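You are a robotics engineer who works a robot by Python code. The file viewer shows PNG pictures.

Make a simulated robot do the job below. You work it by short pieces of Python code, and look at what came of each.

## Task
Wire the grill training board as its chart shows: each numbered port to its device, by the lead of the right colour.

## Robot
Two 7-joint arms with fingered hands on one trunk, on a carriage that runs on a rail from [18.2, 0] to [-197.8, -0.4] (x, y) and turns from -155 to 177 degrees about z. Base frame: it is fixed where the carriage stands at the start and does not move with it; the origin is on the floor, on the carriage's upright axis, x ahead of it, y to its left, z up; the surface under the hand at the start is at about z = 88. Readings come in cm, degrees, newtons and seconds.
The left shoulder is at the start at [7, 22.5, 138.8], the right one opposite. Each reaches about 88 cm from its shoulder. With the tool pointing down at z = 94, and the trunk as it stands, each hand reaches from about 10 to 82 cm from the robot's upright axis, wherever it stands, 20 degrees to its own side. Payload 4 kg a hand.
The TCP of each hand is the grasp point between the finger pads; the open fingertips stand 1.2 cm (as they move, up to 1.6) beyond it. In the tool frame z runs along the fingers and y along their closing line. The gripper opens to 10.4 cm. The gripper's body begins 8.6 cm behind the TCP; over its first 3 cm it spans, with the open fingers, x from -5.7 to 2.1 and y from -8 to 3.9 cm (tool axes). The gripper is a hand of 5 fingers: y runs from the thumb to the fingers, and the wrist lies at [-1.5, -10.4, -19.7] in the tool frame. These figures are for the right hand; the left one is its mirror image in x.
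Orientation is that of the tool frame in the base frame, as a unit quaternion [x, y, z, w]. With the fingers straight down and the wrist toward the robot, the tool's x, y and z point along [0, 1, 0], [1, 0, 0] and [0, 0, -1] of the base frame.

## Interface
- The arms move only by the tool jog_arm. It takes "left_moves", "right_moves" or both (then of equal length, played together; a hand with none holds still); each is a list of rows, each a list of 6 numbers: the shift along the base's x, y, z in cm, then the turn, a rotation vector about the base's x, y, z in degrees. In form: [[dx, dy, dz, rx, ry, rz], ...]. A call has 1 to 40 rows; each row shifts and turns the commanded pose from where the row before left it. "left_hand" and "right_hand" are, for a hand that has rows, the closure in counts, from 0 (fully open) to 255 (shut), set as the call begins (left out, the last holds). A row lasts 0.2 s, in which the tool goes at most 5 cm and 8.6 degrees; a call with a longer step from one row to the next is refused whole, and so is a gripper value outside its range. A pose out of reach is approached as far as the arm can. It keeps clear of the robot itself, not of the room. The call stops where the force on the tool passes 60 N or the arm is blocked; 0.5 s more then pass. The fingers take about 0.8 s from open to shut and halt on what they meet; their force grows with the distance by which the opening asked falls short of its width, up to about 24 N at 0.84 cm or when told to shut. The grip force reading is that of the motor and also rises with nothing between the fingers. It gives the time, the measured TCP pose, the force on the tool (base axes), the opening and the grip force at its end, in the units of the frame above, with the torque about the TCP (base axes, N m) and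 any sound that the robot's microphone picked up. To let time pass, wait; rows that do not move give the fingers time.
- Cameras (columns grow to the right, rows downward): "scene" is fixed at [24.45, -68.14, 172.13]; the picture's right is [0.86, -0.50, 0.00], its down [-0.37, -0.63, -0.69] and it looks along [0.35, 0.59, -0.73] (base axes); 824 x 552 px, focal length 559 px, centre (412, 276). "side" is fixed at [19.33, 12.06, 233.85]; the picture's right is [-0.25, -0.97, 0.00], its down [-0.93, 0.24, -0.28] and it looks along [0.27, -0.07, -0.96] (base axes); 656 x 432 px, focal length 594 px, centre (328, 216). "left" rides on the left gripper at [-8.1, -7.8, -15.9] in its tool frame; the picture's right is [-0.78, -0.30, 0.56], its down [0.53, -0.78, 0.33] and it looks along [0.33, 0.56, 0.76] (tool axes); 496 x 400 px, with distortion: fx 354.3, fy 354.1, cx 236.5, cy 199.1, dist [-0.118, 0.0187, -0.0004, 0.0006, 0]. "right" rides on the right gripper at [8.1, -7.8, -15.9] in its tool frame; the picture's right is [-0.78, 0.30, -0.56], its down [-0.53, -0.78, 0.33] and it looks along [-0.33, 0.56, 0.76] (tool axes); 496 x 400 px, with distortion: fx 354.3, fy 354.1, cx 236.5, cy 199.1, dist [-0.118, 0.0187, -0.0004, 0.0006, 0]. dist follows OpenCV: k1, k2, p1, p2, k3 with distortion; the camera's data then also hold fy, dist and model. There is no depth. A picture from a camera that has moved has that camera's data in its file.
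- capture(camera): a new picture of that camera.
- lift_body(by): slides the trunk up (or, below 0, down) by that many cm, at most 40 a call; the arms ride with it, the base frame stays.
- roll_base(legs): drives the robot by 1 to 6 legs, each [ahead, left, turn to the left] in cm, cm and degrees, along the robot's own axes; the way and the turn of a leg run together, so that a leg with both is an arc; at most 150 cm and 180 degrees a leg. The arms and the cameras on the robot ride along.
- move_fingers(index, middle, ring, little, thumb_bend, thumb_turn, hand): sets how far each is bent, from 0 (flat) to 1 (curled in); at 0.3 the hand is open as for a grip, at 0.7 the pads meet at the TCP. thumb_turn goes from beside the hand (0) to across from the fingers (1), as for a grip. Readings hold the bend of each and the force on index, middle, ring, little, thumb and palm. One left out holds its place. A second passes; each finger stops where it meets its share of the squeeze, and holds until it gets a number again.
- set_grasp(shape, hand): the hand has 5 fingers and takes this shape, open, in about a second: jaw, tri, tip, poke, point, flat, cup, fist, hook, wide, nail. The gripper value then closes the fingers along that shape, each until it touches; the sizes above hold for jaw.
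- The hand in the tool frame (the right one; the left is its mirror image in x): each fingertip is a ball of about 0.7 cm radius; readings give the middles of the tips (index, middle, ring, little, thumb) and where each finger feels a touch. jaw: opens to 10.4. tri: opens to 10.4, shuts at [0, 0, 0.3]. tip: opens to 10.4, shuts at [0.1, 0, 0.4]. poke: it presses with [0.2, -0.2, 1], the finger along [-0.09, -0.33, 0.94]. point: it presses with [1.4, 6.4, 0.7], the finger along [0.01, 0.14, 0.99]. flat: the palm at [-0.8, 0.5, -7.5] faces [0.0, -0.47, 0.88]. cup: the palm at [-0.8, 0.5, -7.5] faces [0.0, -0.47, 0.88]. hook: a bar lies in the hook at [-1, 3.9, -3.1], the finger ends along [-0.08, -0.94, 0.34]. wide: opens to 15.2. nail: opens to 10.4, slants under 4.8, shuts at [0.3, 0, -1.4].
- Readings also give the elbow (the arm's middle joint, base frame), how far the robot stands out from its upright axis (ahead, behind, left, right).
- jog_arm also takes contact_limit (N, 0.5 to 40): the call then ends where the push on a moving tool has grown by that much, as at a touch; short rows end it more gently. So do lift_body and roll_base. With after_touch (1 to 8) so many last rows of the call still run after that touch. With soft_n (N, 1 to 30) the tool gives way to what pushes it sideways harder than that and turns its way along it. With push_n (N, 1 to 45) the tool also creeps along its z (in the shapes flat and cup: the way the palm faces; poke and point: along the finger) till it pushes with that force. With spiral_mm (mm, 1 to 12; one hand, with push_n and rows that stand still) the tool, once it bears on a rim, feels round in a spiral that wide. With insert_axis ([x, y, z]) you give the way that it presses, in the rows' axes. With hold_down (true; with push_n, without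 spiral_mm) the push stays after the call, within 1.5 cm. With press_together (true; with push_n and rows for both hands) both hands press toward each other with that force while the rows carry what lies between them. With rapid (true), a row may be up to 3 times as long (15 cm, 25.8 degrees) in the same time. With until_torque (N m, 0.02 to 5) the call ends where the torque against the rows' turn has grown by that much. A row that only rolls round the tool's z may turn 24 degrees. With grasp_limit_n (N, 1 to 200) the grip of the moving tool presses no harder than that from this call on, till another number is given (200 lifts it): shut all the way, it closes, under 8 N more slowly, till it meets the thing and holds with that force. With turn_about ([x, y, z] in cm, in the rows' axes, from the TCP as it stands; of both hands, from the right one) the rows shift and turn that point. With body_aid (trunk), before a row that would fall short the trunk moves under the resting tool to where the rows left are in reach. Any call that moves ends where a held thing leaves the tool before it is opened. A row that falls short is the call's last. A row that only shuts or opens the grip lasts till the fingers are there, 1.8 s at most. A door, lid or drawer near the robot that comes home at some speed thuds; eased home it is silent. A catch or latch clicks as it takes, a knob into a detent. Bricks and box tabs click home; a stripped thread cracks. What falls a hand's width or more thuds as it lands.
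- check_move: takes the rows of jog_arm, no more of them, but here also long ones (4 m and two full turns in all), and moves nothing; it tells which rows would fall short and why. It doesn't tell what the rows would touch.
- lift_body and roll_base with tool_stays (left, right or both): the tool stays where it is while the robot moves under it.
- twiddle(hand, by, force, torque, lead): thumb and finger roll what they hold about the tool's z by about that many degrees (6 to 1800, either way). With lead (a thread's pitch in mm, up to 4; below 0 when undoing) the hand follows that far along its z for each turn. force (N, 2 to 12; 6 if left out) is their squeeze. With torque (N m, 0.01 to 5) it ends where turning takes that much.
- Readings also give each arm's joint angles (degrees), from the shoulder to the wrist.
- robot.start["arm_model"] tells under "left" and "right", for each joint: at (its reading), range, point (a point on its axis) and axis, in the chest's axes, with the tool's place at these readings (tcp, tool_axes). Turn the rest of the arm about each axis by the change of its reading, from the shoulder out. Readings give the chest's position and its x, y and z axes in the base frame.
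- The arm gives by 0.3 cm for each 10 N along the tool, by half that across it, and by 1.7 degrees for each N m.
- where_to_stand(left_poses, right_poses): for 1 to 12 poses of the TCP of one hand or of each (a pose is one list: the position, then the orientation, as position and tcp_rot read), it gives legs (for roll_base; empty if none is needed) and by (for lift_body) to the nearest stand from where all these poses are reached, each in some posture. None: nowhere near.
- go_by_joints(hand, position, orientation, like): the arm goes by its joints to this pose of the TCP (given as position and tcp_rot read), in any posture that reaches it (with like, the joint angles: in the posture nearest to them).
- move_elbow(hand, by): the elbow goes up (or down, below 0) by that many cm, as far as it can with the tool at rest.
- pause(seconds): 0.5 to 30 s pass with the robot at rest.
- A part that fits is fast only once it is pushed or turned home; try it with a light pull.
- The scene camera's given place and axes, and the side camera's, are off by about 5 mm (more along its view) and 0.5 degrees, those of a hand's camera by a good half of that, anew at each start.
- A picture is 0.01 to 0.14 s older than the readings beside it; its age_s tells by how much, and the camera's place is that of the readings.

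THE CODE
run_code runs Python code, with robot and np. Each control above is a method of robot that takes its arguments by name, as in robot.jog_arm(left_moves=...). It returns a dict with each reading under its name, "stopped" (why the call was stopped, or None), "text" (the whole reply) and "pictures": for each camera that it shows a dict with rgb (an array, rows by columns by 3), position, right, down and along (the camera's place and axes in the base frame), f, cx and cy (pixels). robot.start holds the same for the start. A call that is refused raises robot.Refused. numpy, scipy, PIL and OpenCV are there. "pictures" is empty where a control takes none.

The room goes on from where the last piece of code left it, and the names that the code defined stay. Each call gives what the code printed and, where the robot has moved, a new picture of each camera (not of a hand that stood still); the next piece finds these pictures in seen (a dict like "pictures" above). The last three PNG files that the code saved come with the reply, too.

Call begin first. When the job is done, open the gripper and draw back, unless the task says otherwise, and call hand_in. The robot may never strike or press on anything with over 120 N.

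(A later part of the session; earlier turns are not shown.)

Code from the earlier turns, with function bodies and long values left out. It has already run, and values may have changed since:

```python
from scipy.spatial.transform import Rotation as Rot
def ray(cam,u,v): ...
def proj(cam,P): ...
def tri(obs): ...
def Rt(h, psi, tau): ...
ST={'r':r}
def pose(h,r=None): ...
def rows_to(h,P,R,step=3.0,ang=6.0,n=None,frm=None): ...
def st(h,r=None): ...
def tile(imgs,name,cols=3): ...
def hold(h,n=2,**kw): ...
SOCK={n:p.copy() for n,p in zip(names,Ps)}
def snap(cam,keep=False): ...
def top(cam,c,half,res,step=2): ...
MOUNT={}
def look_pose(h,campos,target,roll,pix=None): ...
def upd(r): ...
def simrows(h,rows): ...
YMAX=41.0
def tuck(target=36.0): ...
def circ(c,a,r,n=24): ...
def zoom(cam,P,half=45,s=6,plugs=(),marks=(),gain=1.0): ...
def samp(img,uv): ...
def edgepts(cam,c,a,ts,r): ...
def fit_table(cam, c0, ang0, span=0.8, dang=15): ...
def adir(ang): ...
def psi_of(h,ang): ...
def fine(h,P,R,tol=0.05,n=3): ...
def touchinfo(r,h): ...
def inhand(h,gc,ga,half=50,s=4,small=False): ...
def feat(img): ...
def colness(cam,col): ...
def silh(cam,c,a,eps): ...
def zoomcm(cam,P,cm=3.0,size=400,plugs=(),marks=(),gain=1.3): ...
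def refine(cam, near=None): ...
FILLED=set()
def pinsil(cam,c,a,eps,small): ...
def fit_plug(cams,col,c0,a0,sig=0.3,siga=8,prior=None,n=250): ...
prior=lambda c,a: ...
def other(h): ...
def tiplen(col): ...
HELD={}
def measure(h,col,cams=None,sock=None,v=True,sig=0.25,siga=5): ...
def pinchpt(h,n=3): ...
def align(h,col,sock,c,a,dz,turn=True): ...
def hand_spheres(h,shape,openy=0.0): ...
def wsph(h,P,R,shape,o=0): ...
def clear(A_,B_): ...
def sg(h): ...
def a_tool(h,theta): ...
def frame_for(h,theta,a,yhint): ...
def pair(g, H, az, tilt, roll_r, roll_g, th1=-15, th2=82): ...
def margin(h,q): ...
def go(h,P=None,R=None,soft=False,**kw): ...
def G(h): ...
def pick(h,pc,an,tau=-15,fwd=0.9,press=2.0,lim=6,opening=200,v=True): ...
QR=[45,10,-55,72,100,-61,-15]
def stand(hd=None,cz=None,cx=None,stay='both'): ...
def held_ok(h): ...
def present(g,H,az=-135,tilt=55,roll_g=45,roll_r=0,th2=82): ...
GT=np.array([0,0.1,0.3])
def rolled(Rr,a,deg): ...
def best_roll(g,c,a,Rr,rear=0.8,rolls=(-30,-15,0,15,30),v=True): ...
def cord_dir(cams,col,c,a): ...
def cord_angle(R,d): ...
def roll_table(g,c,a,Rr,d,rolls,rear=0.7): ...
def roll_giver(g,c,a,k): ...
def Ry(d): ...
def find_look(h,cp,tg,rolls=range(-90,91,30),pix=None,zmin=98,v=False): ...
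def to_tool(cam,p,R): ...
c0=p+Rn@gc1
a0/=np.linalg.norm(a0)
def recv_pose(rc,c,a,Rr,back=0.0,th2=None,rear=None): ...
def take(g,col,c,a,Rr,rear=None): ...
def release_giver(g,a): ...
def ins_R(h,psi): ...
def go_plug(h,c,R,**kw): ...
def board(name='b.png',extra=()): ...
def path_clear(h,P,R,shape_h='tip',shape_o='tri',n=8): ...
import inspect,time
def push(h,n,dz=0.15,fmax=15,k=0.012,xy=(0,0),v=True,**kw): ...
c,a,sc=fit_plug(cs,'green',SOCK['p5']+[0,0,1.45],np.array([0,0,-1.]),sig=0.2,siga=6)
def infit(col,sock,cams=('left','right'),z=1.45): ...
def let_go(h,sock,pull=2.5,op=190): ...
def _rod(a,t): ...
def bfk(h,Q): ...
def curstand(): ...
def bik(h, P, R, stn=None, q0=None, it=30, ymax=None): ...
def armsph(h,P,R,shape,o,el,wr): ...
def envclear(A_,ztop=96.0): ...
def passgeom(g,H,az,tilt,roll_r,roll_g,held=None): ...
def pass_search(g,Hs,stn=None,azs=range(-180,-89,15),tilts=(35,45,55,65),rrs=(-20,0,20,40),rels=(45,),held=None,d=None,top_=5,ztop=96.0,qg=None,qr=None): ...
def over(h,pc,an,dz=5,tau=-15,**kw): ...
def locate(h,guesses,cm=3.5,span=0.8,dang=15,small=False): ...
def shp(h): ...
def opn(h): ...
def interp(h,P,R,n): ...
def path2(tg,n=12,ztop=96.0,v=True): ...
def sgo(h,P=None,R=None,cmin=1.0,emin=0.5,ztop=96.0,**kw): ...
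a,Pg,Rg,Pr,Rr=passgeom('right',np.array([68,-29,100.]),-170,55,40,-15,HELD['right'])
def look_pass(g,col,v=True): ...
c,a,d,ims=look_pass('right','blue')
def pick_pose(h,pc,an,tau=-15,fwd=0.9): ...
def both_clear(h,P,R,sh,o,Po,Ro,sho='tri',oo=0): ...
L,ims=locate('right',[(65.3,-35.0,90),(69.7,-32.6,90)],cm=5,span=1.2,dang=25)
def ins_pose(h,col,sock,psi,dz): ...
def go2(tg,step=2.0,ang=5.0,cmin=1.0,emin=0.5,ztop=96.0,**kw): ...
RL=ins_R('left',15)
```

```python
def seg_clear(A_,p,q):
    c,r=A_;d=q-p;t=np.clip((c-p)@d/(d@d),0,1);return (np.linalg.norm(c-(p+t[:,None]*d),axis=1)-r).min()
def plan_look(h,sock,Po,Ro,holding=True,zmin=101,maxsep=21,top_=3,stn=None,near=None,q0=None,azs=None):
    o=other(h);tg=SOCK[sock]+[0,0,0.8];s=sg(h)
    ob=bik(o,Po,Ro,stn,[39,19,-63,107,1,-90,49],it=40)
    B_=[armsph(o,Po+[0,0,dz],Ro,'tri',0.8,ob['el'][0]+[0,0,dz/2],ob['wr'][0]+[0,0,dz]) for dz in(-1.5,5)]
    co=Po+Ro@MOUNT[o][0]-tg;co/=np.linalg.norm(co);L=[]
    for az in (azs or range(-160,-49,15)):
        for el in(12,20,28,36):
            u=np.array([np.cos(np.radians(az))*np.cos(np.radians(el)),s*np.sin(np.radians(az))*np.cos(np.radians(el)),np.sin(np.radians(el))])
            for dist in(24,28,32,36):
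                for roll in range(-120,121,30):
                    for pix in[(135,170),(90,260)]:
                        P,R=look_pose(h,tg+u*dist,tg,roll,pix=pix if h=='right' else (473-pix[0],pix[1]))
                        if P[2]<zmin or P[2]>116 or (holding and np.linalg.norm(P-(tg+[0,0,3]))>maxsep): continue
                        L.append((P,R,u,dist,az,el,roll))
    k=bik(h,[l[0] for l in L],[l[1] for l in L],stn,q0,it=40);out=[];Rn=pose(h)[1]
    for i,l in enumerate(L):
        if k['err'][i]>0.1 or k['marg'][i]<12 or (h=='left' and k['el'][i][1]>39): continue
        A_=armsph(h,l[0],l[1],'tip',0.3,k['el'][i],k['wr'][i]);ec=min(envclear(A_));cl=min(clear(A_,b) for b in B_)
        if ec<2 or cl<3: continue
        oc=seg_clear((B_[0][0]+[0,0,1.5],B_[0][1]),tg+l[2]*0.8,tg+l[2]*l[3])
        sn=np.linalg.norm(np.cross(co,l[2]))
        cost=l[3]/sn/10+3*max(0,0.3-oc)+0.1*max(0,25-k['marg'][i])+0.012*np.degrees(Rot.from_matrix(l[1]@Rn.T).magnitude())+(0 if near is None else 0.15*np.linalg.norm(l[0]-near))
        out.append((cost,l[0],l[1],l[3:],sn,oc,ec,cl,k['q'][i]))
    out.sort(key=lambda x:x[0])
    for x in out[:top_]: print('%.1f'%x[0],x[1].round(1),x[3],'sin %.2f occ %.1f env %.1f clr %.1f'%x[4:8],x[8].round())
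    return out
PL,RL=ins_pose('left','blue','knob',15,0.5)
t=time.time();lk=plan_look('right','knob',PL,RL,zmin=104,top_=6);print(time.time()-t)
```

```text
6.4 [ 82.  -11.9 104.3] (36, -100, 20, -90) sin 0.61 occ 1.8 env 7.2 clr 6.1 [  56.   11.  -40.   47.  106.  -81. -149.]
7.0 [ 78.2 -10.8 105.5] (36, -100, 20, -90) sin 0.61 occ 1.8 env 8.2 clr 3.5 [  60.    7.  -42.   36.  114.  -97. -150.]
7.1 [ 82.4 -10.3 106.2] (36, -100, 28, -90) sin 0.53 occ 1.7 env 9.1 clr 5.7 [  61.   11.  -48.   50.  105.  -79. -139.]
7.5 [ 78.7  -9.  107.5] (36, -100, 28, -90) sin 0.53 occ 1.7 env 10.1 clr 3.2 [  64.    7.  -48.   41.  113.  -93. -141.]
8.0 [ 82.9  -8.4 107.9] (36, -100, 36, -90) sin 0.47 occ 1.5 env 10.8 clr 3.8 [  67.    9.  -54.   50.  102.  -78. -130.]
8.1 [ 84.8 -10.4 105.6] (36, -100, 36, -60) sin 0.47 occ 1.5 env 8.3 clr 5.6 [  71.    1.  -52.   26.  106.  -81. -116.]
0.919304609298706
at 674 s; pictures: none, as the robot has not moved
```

```python
_,Pk,Rk=lk[1][:3]
go2({'left':([76,3,107],RL),'right':([75,-14,112],None)})
held_ok('left');held_ok('right')
go2({'left':(PL+[0,0,5],RL),'right':(Pk+[0,-1,1.5],Rk)})
held_ok('right')
c_,a_,tip,ims=measure('left','blue',['left','right'],'knob');tile(ims,'m.png')
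```

```text
path: hands 4.7 (end 4.7) | left marg 11 ely 39 env [17.7  9.7 10.5 10. ] | right marg 37 ely -45 env [20.5 14.8 21.3 67.4]
left p [ 76.11   2.85 106.86] z [ 0.12  0.35 -0.93] y [ 0.96 -0.26  0.03] F [0.1, -0.6, -0.8] w 0.13 gf 5.8 q [53.3, 28.8, -59.1, 110.3, 17.5, -104.0, 44.1] elb [57.17, 29.93, 115.6] stop: None
right p [ 75.06 -14.07 112.27] z [ 0.69  0.38 -0.62] y [-0.32  0.92  0.22] F [-0.6, 0.6, 0.0] w 0.38 gf 2.8 q [48.3, 33.4, -46.0, 94.6, 100.8, -52.9, -100.1] elb [38.29, -45.29, 114.51] stop: None
left gf 6.3 touch [[-0.5, 0.31, 0.42], [0.6, 0.39, 0.25], None, None, [-0.03, -0.67, 0.39]]
right gf 3.1 touch [[0.08, 0.53, 0.56], None, None, None, [0.24, -0.6, 0.51]]
path: hands 4.5 (end 5.0) | left marg 11 ely 31 env [11.3  3.3 10.2 17.9] | right marg 17 ely -33 env [16.4  9.8 15.8 66.3]
left p [ 80.93   3.62 100.64] z [ 0.11  0.34 -0.93] y [ 0.96 -0.26  0.02] F [0.0, -0.5, -0.7] w 0.13 gf 6.6 q [51.2, 28.8, -61.3, 98.0, 15.6, -90.5, 43.1] elb [56.25, 30.16, 114.74] stop: None
right p [ 78.12 -11.83 106.95] z [ 0.34  0.78 -0.52] y [-0.79  0.54  0.29] F [0.4, 0.4, -0.3] w 0.38 gf 3.6 q [61.3, 9.4, -45.0, 37.5, 118.2, -96.4, -149.5] elb [48.53, -33.76, 118.08] stop: None
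right gf 4.2 touch [[0.24, 0.39, 0.62], None, None, None, [0.22, -0.67, 0.49]]
meas tip [80.84  3.85 97.43] axis [ 0.    0.04 -1.  ] ('off', array([0.  , 0.22, 5.43])) [[8.8, 3.2, 2.5], [13.5, 7.2, 3.6]] nref [3, 2] tool [-0.25 -0.15  0.95] [-0.32 -0.03  0.95] gf 6.2
at 688 s; pictures: scene, right, left, side, m.png
```

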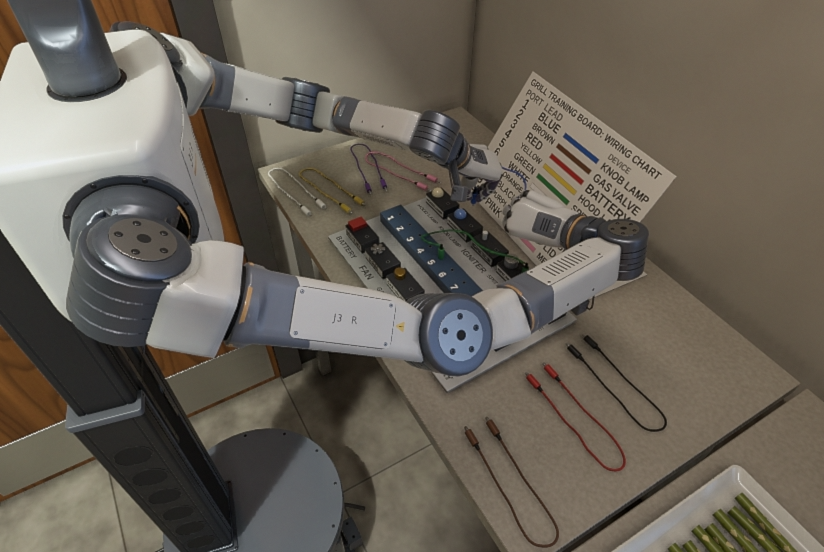

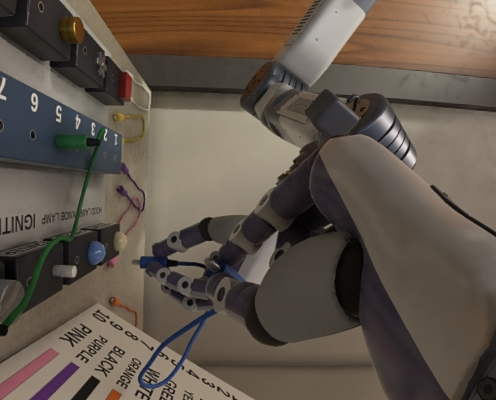

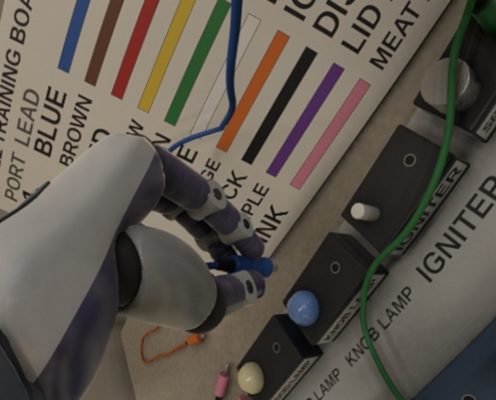

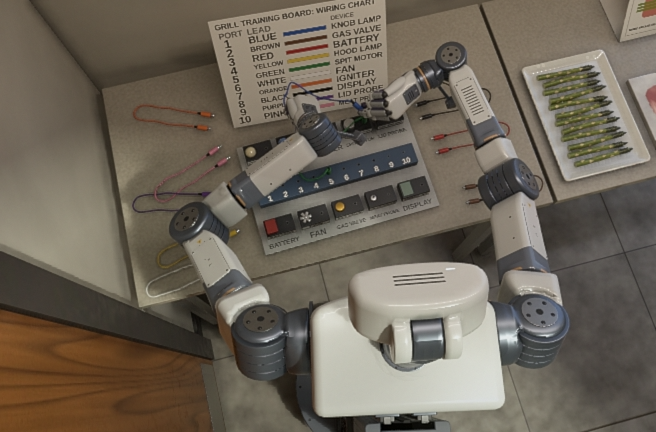

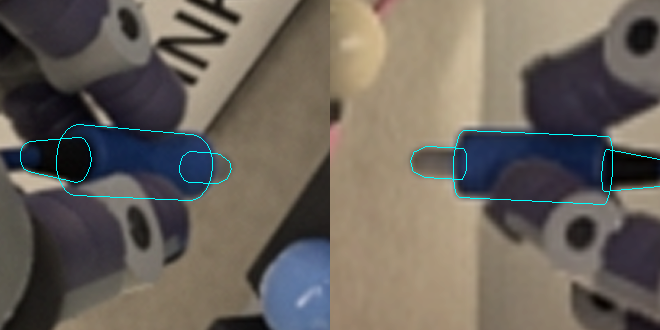

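```python
def home_in(h,col,sock,c,a,dzs=(1.5,0.4),cams=None):
    for dz in dzs:
        align(h,col,sock,c,a,dz)
        c,a,tip,ims=measure(h,col,cams or [h,other(h)],sock)
    return c,a,ims
c_,a_,ims=home_in('left','blue','knob',c_,a_,(1.5,0.5,0.25));tile(ims,'m.png');held_ok('right')
```

```text
meas tip [80.86  3.58 93.49] axis [ 0.02  0.01 -1.  ] ('off', array([ 0.02, -0.05,  1.49])) [[7.9, 7.9, 2.7], [13.9, 5.6, 3.8]] nref [3, 2] tool [-0.17 -0.16  0.95] [-0.31 -0.01  0.95] gf 6.7
  >> heard: thud
  >> stopped in row 4 (right hand): the held thing left the tool; the commanded pose is now the measured one
meas tip [80.9   3.72 92.47] axis [ 0.02  0.02 -1.  ] ('off', array([0.07, 0.08, 0.47])) [[8.1, 6.9, 2.5], [12.6, 3.2, 3.8]] nref [3, 3] tool [-0.18 -0.11  0.95] [-0.29 -0.    0.96] gf 6.0
meas tip [80.82  3.68 92.27] axis [ 0.01  0.03 -1.  ] ('off', array([-0.01,  0.05,  0.27])) [[7.9, 6.0, 2.4], [12.8, 4.6, 3.7]] nref [3, 3] tool [-0.18  0.01  0.9 ] [-0.26  0.01  0.97] gf 5.7
right gf 4.3 touch None
Traceback (most recent call last):
  File "code115", line 7, in <module>
    c_,a_,ims=home_in('left','blue','knob',c_,a_,(1.5,0.5,0.25));tile(ims,'m.png');held_ok('right')
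                                                                                   ~~~~~~~^^^^^^^^^
  File "code52", line 11, in held_ok
    if not t or t[4] is None: raise RuntimeError('lost')
                              ^^^^^^^^^^^^^^^^^^^^^^^^^^
RuntimeError: lost
at 705 s; pictures: scene, left, side, m.png
```

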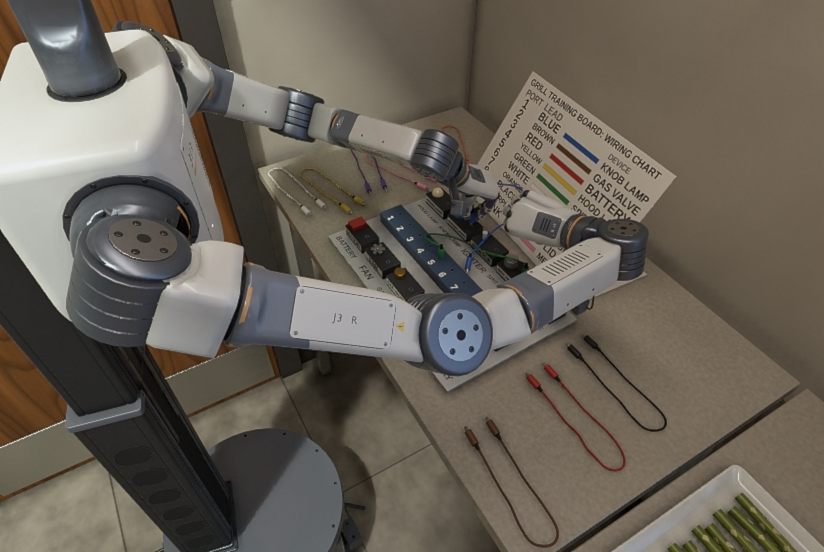

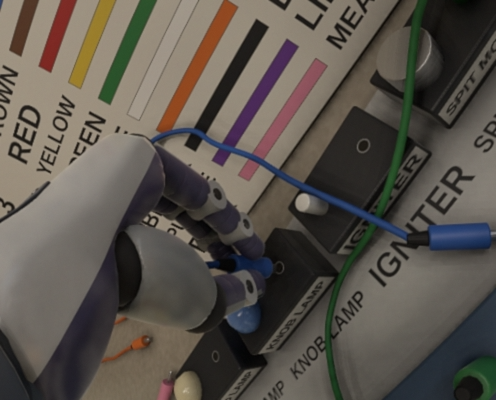

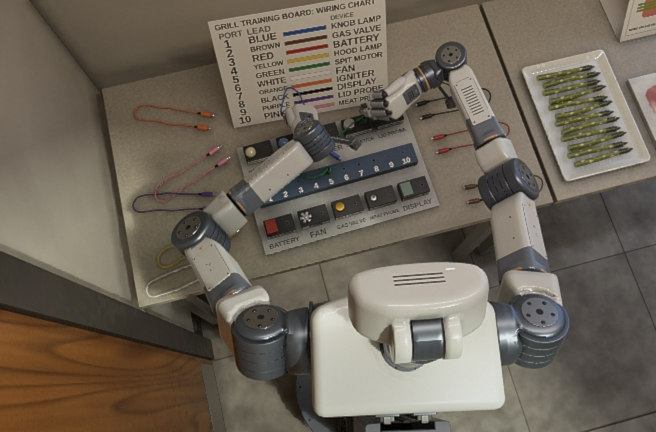

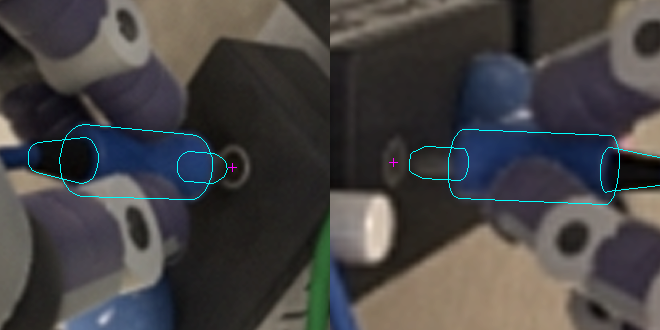

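```python
s=push('left',12,0.12,5.0)
print(s)
c,a,ims=infit('blue','knob',z=1.8);tile(ims,'m.png')
import linecache
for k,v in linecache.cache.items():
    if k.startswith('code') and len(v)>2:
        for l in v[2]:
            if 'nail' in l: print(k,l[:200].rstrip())
```

```text
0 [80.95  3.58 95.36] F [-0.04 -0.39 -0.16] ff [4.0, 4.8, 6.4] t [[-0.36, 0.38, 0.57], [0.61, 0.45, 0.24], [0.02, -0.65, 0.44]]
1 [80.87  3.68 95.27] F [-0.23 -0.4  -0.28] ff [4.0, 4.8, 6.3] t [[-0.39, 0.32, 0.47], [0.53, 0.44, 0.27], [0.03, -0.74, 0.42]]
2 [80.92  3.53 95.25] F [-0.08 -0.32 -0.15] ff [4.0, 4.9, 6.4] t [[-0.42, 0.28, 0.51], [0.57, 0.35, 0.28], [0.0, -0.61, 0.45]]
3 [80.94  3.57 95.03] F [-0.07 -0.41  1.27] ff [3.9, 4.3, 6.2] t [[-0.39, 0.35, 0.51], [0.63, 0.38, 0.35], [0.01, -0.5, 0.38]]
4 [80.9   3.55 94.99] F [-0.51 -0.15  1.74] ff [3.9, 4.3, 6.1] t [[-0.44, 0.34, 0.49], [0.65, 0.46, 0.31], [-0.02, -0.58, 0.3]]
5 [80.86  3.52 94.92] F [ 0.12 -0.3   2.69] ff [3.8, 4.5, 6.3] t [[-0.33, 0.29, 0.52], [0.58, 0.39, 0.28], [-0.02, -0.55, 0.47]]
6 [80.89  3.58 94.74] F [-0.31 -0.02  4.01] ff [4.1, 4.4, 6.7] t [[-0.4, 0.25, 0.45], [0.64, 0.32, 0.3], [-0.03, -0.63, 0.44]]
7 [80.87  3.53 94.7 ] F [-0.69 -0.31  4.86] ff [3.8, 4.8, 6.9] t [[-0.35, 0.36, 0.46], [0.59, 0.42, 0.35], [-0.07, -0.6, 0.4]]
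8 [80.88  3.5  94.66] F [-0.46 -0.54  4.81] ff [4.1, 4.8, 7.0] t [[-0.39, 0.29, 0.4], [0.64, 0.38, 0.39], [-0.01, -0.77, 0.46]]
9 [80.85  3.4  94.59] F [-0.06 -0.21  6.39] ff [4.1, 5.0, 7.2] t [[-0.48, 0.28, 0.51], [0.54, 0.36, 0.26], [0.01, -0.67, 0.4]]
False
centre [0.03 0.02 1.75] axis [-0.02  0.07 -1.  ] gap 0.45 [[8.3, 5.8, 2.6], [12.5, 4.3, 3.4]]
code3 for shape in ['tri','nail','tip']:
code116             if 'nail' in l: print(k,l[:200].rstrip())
at 719 s; pictures: scene, left, side, m.png
```

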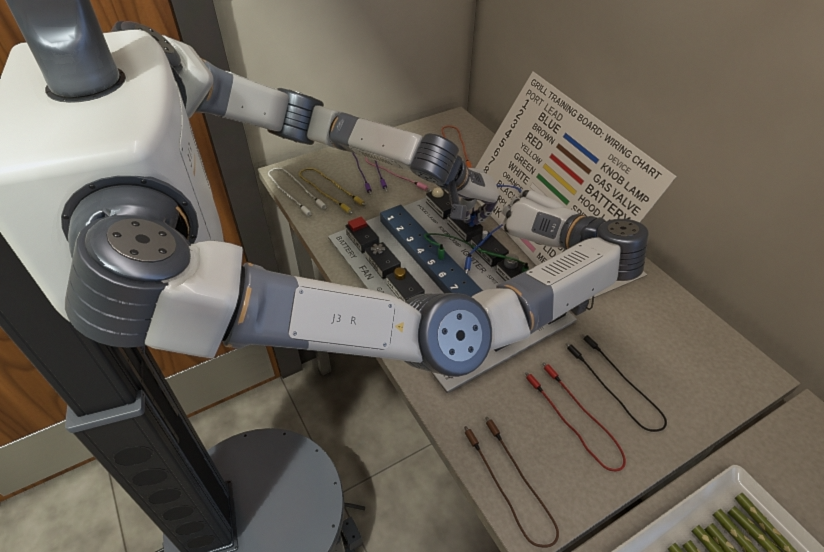

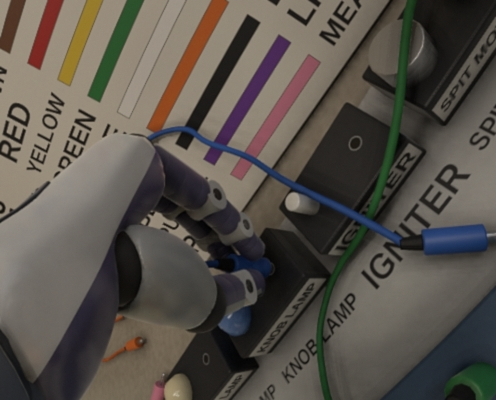

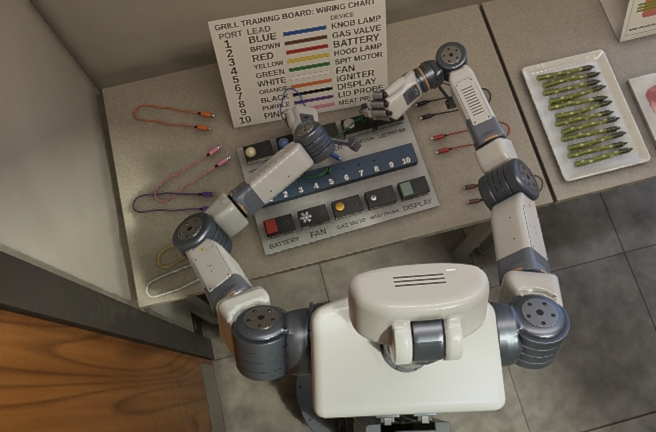

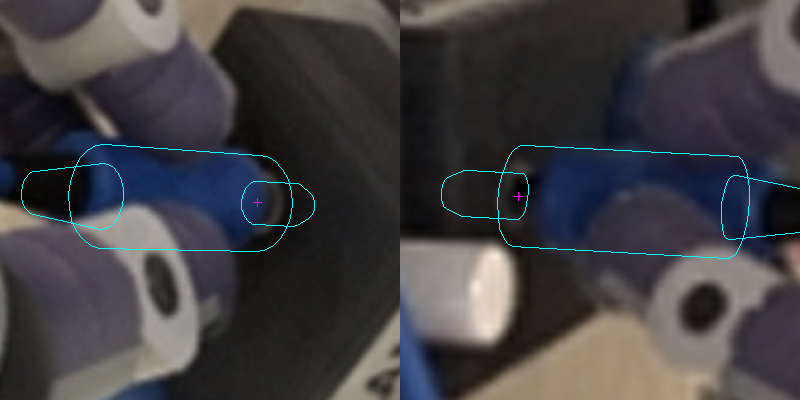

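```python
s=push('left',10,0.15,13,xy=(0,0.06),left_hand=255,grasp_limit_n=12)
print(s)
if s: print(let_go('left','knob'))
c,a,ims=infit('blue','knob',z=1.4);tile(ims,'m.png')
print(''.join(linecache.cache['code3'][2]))
```

```text
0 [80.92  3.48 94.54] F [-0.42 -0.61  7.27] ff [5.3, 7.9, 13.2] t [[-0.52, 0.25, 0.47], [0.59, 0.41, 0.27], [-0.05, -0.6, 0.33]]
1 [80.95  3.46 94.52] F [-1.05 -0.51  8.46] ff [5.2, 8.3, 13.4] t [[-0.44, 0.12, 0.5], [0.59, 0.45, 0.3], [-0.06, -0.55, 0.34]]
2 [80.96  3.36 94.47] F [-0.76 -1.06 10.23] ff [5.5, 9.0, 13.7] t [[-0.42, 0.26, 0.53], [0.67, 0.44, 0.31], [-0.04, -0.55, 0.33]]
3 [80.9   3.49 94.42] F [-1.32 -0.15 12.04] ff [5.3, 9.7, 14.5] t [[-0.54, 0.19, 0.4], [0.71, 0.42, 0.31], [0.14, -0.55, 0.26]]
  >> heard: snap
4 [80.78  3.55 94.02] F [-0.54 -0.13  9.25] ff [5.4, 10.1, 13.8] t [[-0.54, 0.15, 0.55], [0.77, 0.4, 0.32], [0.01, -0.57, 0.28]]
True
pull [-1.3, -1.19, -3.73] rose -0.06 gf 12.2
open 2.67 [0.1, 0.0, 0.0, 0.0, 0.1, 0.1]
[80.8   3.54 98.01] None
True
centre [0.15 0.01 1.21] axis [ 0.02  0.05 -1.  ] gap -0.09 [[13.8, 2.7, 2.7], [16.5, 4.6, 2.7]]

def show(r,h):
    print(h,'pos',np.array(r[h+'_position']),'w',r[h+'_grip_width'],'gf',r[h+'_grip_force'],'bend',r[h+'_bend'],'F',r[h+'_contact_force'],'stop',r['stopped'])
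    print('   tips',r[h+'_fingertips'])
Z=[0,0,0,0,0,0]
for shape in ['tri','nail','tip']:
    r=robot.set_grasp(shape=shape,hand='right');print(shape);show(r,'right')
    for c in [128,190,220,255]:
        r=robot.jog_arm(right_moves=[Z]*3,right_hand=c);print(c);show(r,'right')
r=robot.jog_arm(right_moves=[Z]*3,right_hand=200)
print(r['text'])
at 733 s; pictures: scene, left, side, m.png
```

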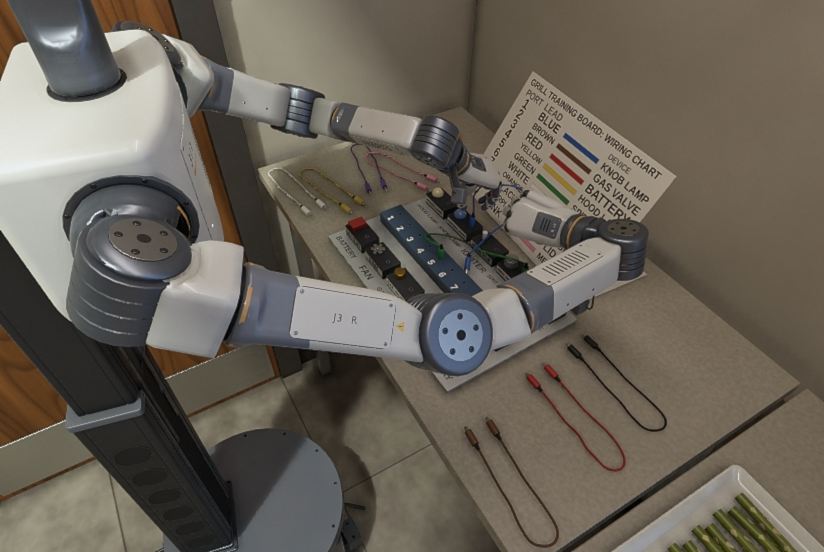

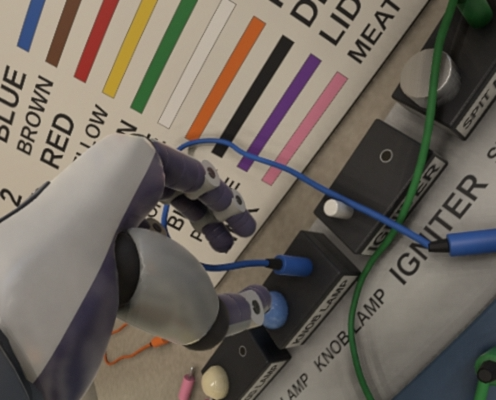

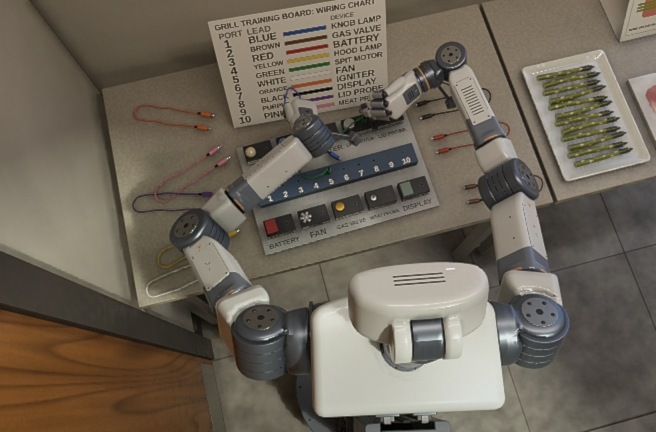

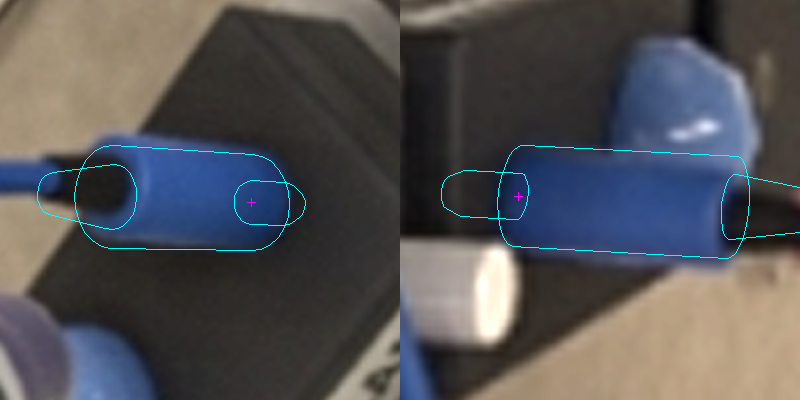

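```python
r=upd(robot.jog_arm(left_moves=[[-0.1,0,1,0,0,0]]*8,contact_limit=4));st('left')
go('right',pose('right')[0]+[-6,-8,1],None,right_hand=200)
sgo('left',pose('left')[0]+[-6,1,0],None)
cl_,cr_=refine(snap('left')),refine(snap('right'));cs_=snap('side');cn_=snap('scene')
Pb=np.array([74.5,-7,89.5])
tile([zoomcm(k,Pb,7,420) for k in(cl_,cr_,cs_,cn_)],'m.png',2)
```

```text
left p [ 80.06   3.63 106.15] z [ 0.07  0.28 -0.96] y [ 0.97 -0.25 -0.  ] F [0.1, -0.3, 0.2] w 2.67 gf 0.0 q [54.0, 29.6, -55.4, 102.3, 22.5, -96.1, 41.1] elb [57.1, 30.03, 116.04] stop: None
right p [ 72.21 -19.68 107.8 ] z [ 0.34  0.78 -0.52] y [-0.79  0.54  0.29] F [-0.1, -0.4, -0.8] w 2.23 gf 0.1 q [52.9, 24.6, -41.1, 58.2, 122.1, -98.2, -143.2] elb [42.7, -41.6, 115.14] stop: None
path: hands 12.1 (end 14.5) | left marg 18 ely 34 env [16.7  8.7 12.6 14.6]
left p [ 74.1    4.59 106.14] z [ 0.07  0.28 -0.96] y [ 0.97 -0.25 -0.  ] F [0.4, 0.9, 0.1] w 2.67 gf 0.0 q [50.5, 33.3, -56.3, 115.3, 22.1, -102.9, 46.6] elb [55.69, 32.55, 115.15] stop: None
at 739 s; pictures: scene, right, left, side, m.png
```

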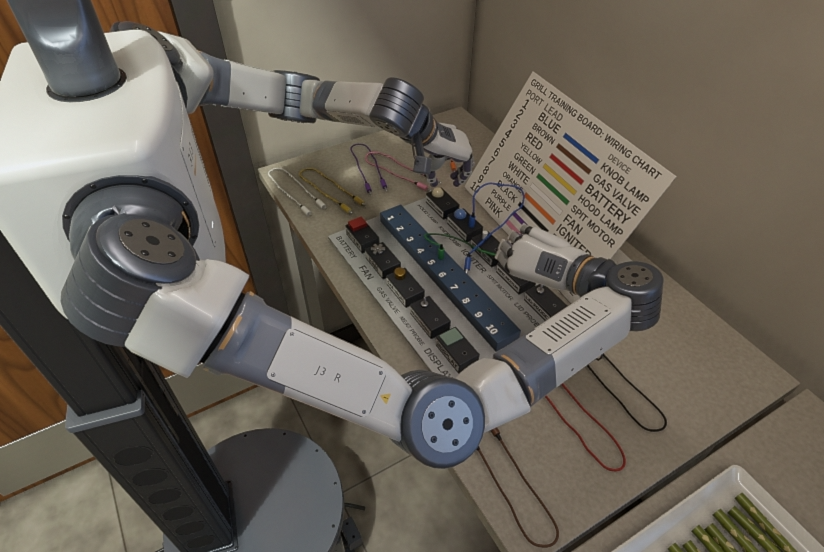

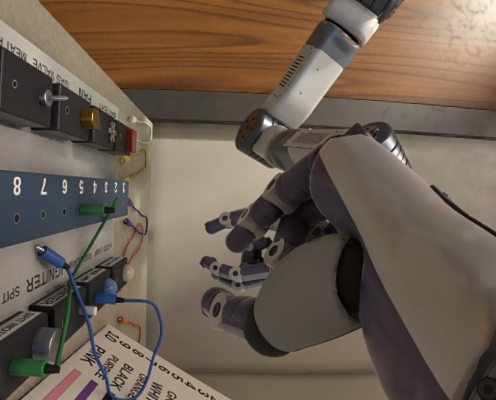

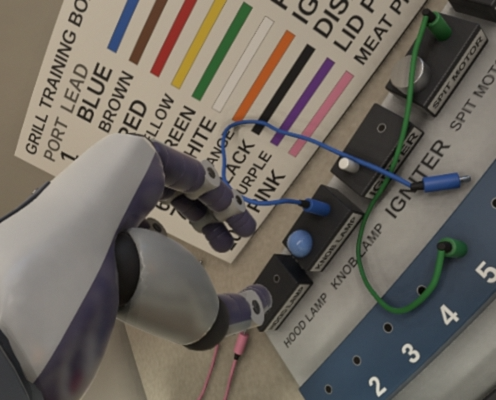

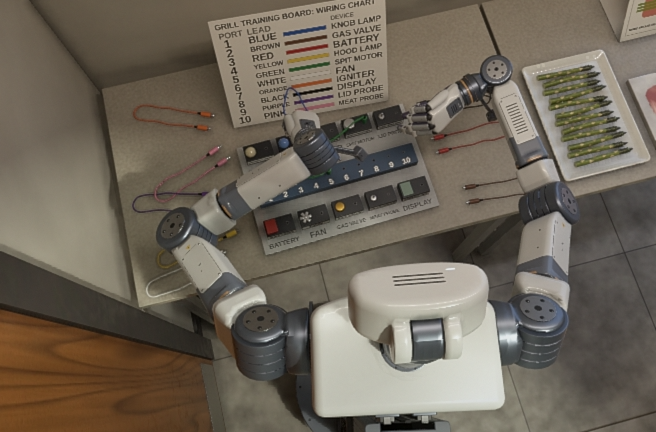

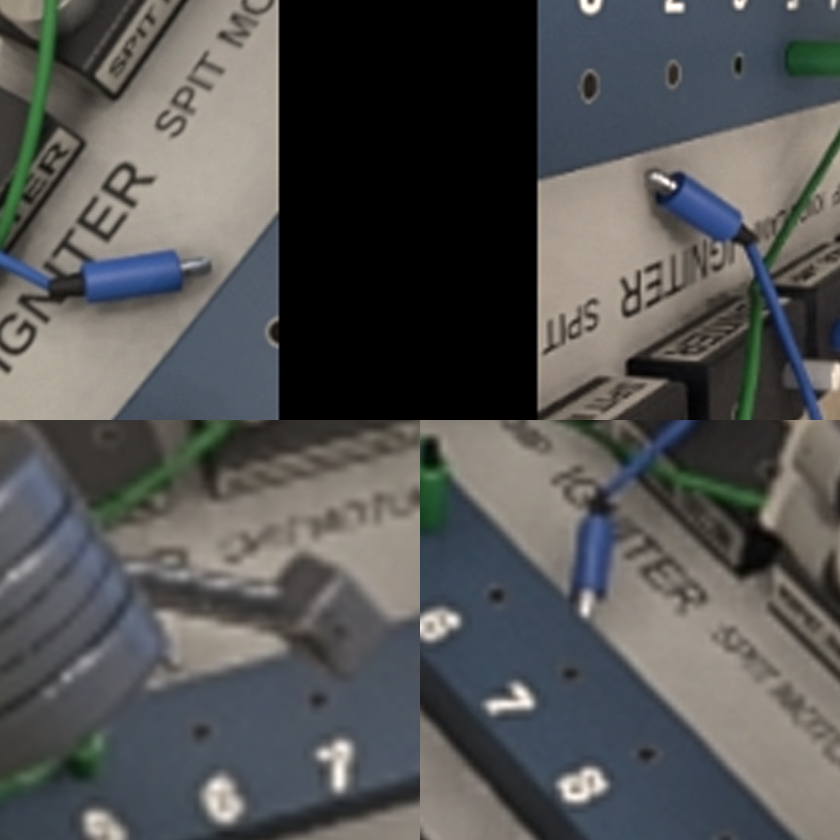

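```python
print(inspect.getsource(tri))
def unz(cam,P,cm,size,uv):
    px=np.linalg.norm(P-cam['position'])/cam['f'];half=int(round(cm/px));s=size/(2*half)
    return proj(cam,P)+(np.array(uv)-size/2)/s
cams3=[cl_,cr_,cn_]
pts={'tip':[(210,266),(648-420,178),(583-420,616-420)],'boot':[(52,289),(753-420,242),(604-420,497-420)]}
res={}
for k,v in pts.items():
    A_=np.zeros((3,3));b=np.zeros(3)
    for cam,uv in zip(cams3,v):
        u=np.ravel(ray(cam,unz(cam,Pb,7,420,uv)));u=u/np.linalg.norm(u);M=np.eye(3)-np.outer(u,u);A_+=M;b+=M@cam['position']
    res[k]=np.linalg.solve(A_,b)
print(res,np.linalg.norm(res['tip']-res['boot']))
a0=res['tip']-res['boot'];a0/=np.linalg.norm(a0);c0=(res['tip']+res['boot'])/2
c,a,sc=fit_plug([cl_,cr_],'blue',c0,a0);print(c,a,sc,'tilt',np.degrees(np.arccos(-a[2])),'az',np.degrees(np.arctan2(a[1],a[0])))
d,s_=cord_dir(cams3,'blue',c,a);print(d,s_)
tile([zoomcm(k,c,4,330,[(c,a,False)],[c-a*2.3+d*3]) for k in cams3],'m.png')
```

```text
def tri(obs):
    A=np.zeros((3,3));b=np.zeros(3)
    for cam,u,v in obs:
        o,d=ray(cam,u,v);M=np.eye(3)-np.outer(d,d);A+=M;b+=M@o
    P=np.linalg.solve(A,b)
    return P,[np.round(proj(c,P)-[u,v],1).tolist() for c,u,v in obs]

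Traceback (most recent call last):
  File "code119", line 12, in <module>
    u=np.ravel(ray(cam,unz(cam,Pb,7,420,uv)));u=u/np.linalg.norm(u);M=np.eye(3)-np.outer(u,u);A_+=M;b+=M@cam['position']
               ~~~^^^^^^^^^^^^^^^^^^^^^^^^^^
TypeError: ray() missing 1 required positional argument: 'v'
at 739 s; pictures: none, as the robot has not moved
```

```python
res={}
for k,v in pts.items():
    res[k],e=tri([(cam,*unz(cam,Pb,7,420,uv)) for cam,uv in zip(cams3,v)]);print(k,res[k],e)
print(np.linalg.norm(res['tip']-res['boot']))
a0=res['tip']-res['boot'];a0/=np.linalg.norm(a0);c0=(res['tip']+res['boot'])/2
c,a,sc=fit_plug([cl_,cr_],'blue',c0,a0);print(c,a,sc,'tilt',np.degrees(np.arccos(-a[2])),'az',np.degrees(np.arctan2(a[1],a[0])))
d,s_=cord_dir(cams3,'blue',c,a);print(d,s_)
tile([zoomcm(k,c,4,330,[(c,a,False)],[c-a*2.3+d*3]) for k in cams3],'m.png')
```

```text
tip [73.61 -5.68 89.35] [[-1.4, -0.2], [0.2, -1.1], [0.3, 0.3]]
boot [76.06 -2.74 91.33] [[-0.5, -1.5], [-0.9, -0.5], [-0.4, -0.4]]
4.311275068267246
[74.79 -4.21 90.27] [-0.57 -0.69 -0.45] [[22.0, 4.5, 2.2], [21.0, 5.7, 2.8]] tilt 63.44547376052447 az -129.29557897574833
[0.95 0.12 0.27] 2.62
at 739 s; pictures: m.png
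```

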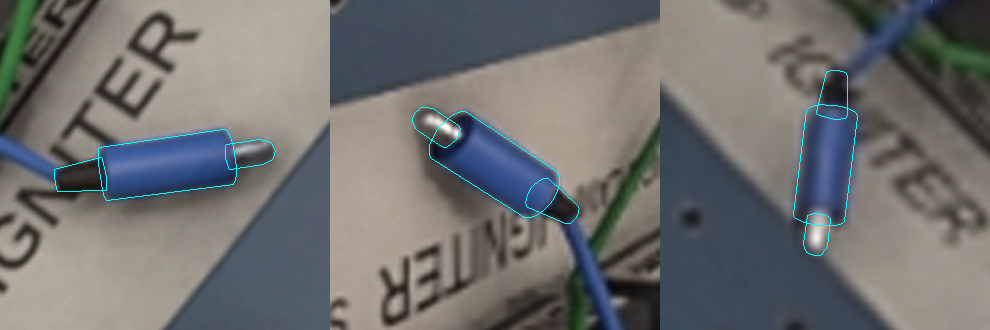

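```python
tile([top(cl_,(76,0,92),(11,16),0.04,2),top(cn_,(70,2,92),(16,18),0.058,2)],'m.png',1)
```

```text
at 739 s; pictures: m.png
```

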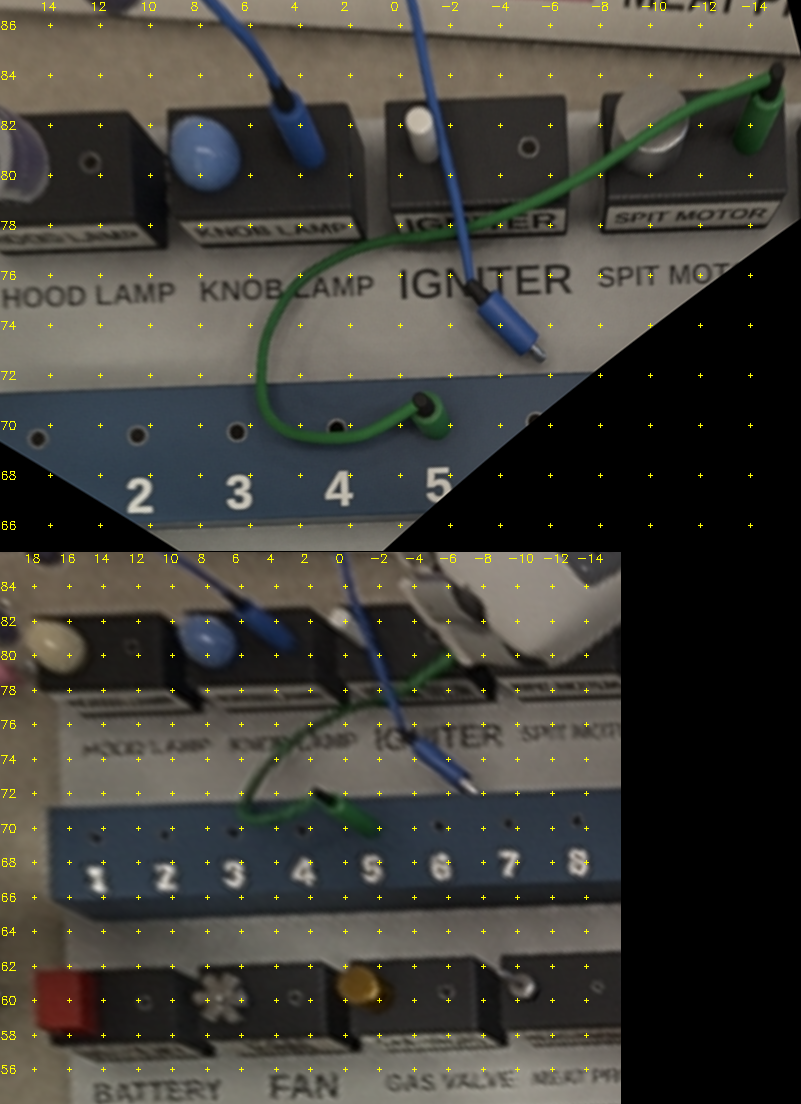

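```python
BA=np.arctan2(*(SOCK['p1']-SOCK['p10'])[:2]*[-1,1]);BU=np.array([np.cos(BA),np.sin(BA),0]);BV=np.array([-np.sin(BA),np.cos(BA),0]);print(np.degrees(BA))
FEAT={'hood':(1.3,94.3),'knob':(1.3,94.3),'ign':(0.5,94.6),'spit':(1.4,94.4),'lid':(0.7,95.0),'bat':(2.2,94.0),'fan':(1.6,93.5),'gas':(1.1,94.2),'meat':(0.7,95.0),'disp':(2.0,92.6)}
def boardd(c,plate=True):
    B=np.stack([BU,BV,[0,0,1.]],1)
    def box(o,lo,hi):
        q=(c-o)@B;return np.linalg.norm(np.maximum(0,np.maximum(np.array(lo)-q,q-np.array(hi))),axis=1)
    def cyl(o,r,zt): return np.hypot(np.maximum(0,np.linalg.norm(c[:,:2]-o[:2],axis=1)-r),np.maximum(0,c[:,2]-zt))
    D={'table':c[:,2]-88,'strip':box(SOCK['p10'],[-3.9,-2.6,-9],[1.8,38.6,0])}
    D['plate']=box(SOCK['p10'],[-16,-5,-9],[14,41.5,-3.0])
    for n,(r,zt) in FEAT.items():
        D[n]=box(SOCK[n],[-2.1,-1.55,-9],[2.1,5.65,0]);D[n+'_f']=cyl(SOCK[n]+4*BV,r,zt)
    for n in FILLED: D[n+'_p']=np.minimum(cyl(SOCK[n],0.6,94.7),cyl(SOCK[n],0.35,95.7))
    return D
def boardclear(A_,skip=()):
    D={k:(v-A_[1]).min() for k,v in boardd(A_[0]).items() if k not in skip};k=sorted(D,key=D.get)
    return [(x,round(float(D[x]),2)) for x in k[:2]]
az=np.arctan2(a[1],a[0]);e1=np.array([-np.sin(az),np.cos(az),0]);e2=np.cross(a,e1)
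for th in(45,52,60,68):
    for roll in(-30,-15,0,15,30):
        y=np.cos(np.radians(roll))*e1+np.sin(np.radians(roll))*e2
        R=frame_for('left',th,a,y);P=c-0.45*a-R@GT
        o=bik('left',P,R,None,QR,it=40)
        print(th,roll,[boardclear(wsph('left',P,R,'tri',oo)) for oo in(0,0.7)],'cord %.0f'%cord_angle(R,d)[0],o['q'][0].round(),o['marg'].round())
```

```text
2.0391686274034124
45 -30 [[('ign', -0.95), ('ign_f', -0.72)], [('ign', -0.95), ('ign_f', -0.72)]] cord 61 [ 57.  26. -72.  74.  66. -68.  39.] [47.]
45 -15 [[('ign', -0.55), ('ign_f', -0.53)], [('ign', -0.78), ('ign_f', -0.53)]] cord 56 [ 50.  32. -67.  83.  60. -58.  32.] [55.]
45 0 [[('ign_f', -0.32), ('ign', 0.23)], [('ign_f', -0.32), ('ign', -0.09)]] cord 49 [ 42.  35. -61.  88.  59. -46.  20.] [56.]
45 15 [[('ign_f', -0.05), ('plate', 0.4)], [('ign_f', -0.05), ('plate', 0.23)]] cord 42 [ 34.  37. -54.  89.  66. -34.  -0.] [55.]
45 30 [[('plate', 0.14), ('strip', 0.15)], [('plate', -0.18), ('strip', -0.16)]] cord 34 [ 25.  35. -44.  86.  88. -29. -38.] [58.]
52 -30 [[('ign_f', -0.97), ('ign', -0.95)], [('ign_f', -0.97), ('ign', -0.95)]] cord 68 [ 54.  28. -69.  74.  70. -65.  38.] [50.]
52 -15 [[('ign_f', -0.84), ('ign', -0.76)], [('ign', -0.92), ('ign_f', -0.84)]] cord 60 [ 48.  33. -63.  81.  67. -55.  28.] [56.]
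52 0 [[('ign_f', -0.48), ('ign', -0.07)], [('ign_f', -0.48), ('ign', -0.27)]] cord 52 [ 41.  35. -58.  85.  69. -44.  13.] [58.]
52 15 [[('ign_f', -0.35), ('plate', 0.4)], [('ign_f', -0.35), ('plate', 0.23)]] cord 44 [ 33.  36. -50.  84.  81. -36. -13.] [59.]
52 30 [[('ign_f', -0.17), ('plate', 0.14)], [('plate', -0.18), ('ign_f', -0.17)]] cord 35 [ 24.  31. -38.  80.  98. -38. -46.] [54.]
60 -30 [[('ign', -0.95), ('ign_f', -0.79)], [('ign', -0.95), ('ign_f', -0.79)]] cord 78 [ 51.  30. -65.  73.  75. -62.  36.] [53.]
60 -15 [[('ign_f', -0.93), ('ign', -0.9)], [('ign_f', -0.93), ('ign', -0.92)]] cord 67 [ 45.  33. -60.  78.  76. -53.  23.] [56.]
60 0 [[('ign_f', -0.87), ('ign', -0.6)], [('ign_f', -0.87), ('ign', -0.6)]] cord 57 [ 38.  34. -53.  80.  81. -45.   3.] [57.]
60 15 [[('ign_f', -0.59), ('knob_p', -0.48)], [('ign_f', -0.59), ('knob_p', -0.48)]] cord 47 [ 31.  32. -44.  78.  93. -42. -24.] [55.]
60 30 [[('ign_f', -0.68), ('knob_p', -0.52)], [('ign_f', -0.68), ('knob_p', -0.52)]] cord 37 [ 25.  27. -33.  73. 104. -48. -52.] [50.]
68 -30 [[('knob_p', -1.71), ('ign_f', -1.05)], [('knob_p', -1.71), ('ign_f', -1.05)]] cord 88 [ 48.  31. -61.  72.  81. -59.  34.] [54.]
68 -15 [[('knob_p', -1.78), ('ign_f', -1.05)], [('knob_p', -1.78), ('ign_f', -1.05)]] cord 75 [ 42.  32. -56.  75.  84. -52.  17.] [55.]
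68 0 [[('knob_p', -1.86), ('ign_f', -0.93)], [('knob_p', -1.86), ('ign_f', -0.93)]] cord 63 [ 36.  32. -48.  74.  92. -48.  -6.] [55.]
68 15 [[('knob_p', -1.92), ('ign_f', -0.93)], [('knob_p', -1.92), ('ign_f', -0.93)]] cord 51 [ 30.  29. -39.  70. 101. -50. -31.] [52.]
68 30 [[('knob_p', -1.95), ('ign_f', -0.85)], [('knob_p', -1.95), ('ign_f', -0.85)]] cord 40 [ 28.  23. -29.  64. 108. -58. -55.] [46.]
at 739 s; pictures: none, as the robot has not moved
```

```python
sgo('right',[62,-30,108],Rt('right',20,0))
sgo('right',[58.5,-35.5,95],Rt('right',0,0))
r=upd(robot.set_grasp(shape='nail',hand='right'));ims=[]
for cc in[140,170,190,205,220,235,255]:
    r=hold('right',4,right_hand=cc);print(cc,r['right_grip_width'],r['right_bend'],r['right_fingertips'])
    if cc in(170,205,255):
        p,R=pose('right');ims+=[zoomcm(snap('right'),p-R[:,2]*0.5,4.5,330),zoomcm(snap('left'),p-R[:,2]*0.5,4.5,330)]
r=hold('right',4,right_hand=190)
tile(ims[0::2]+ims[1::2],'m.png')
```

```text
path: hands 14.6 (end 18.7) | right marg 17 ely -41 env [17.1 10.  20.6 73.8]
right p [ 61.76 -30.08 108.17] z [-0.  0. -1.] y [ 0.94  0.34 -0.  ] F [0.2, -0.6, 0.2] w 2.23 gf 0.2 q [46.8, 59.6, -48.2, 122.7, 60.4, -68.9, 22.8] elb [27.78, -54.47, 121.24] stop: None
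path: hands 18.8 (end 21.9) | right marg 20 ely -54 env [ 5.9  7.7 28.8 78.9]
right p [ 58.63 -35.57  94.95] z [ 0. -0. -1.] y [1. 0. 0.] F [0.3, -1.1, 0.2] w 2.23 gf 0.0 q [26.6, 64.4, -51.6, 120.2, 32.8, -55.1, 46.0] elb [21.41, -54.49, 119.34] stop: None
140 4.72 [0.6, 0.93, 0.95, 0.96, 0.39, 1.0] [[0.12, 3.13, -1.33], [-0.89, -0.39, -4.69], [-2.53, -0.7, -5.58], [-3.72, -0.83, -6.2], [0.05, -3.11, -1.32]]
170 3.53 [0.68, 0.93, 0.95, 0.96, 0.48, 1.0] [[0.2, 2.57, -1.43], [-0.89, -0.39, -4.69], [-2.53, -0.7, -5.58], [-3.72, -0.83, -6.2], [0.09, -2.53, -1.48]]
190 2.59 [0.71, 0.93, 0.95, 0.96, 0.5, 1.0] [[0.32, 2.18, -1.33], [-0.89, -0.39, -4.69], [-2.53, -0.7, -5.58], [-3.62, -0.8, -6.16], [0.2, -2.12, -1.41]]
205 1.97 [0.72, 0.93, 0.95, 0.96, 0.5, 1.0] [[0.32, 1.7, -1.34], [-0.89, -0.39, -4.69], [-2.53, -0.7, -5.58], [-3.62, -0.8, -6.16], [0.23, -1.83, -1.49]]
220 1.46 [0.73, 0.93, 0.95, 0.96, 0.5, 1.0] [[0.33, 1.51, -1.38], [-0.86, -0.39, -4.81], [-2.46, -0.68, -5.6], [-3.62, -0.8, -6.16], [0.19, -1.48, -1.53]]
235 0.93 [0.74, 0.93, 0.95, 0.96, 0.5, 1.0] [[0.28, 1.16, -1.32], [-0.91, -0.36, -4.76], [-2.46, -0.68, -5.6], [-3.73, -0.79, -6.14], [0.16, -1.12, -1.46]]
255 0.0 [0.76, 0.97, 0.99, 1.0, 0.51, 1.0] [[0.52, 0.35, -1.33], [-0.83, -0.4, -5.46], [-2.49, -0.64, -6.05], [-3.63, -0.77, -6.75], [0.35, -0.63, -1.49]]
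at 760 s; pictures: scene, right, side, m.png
```

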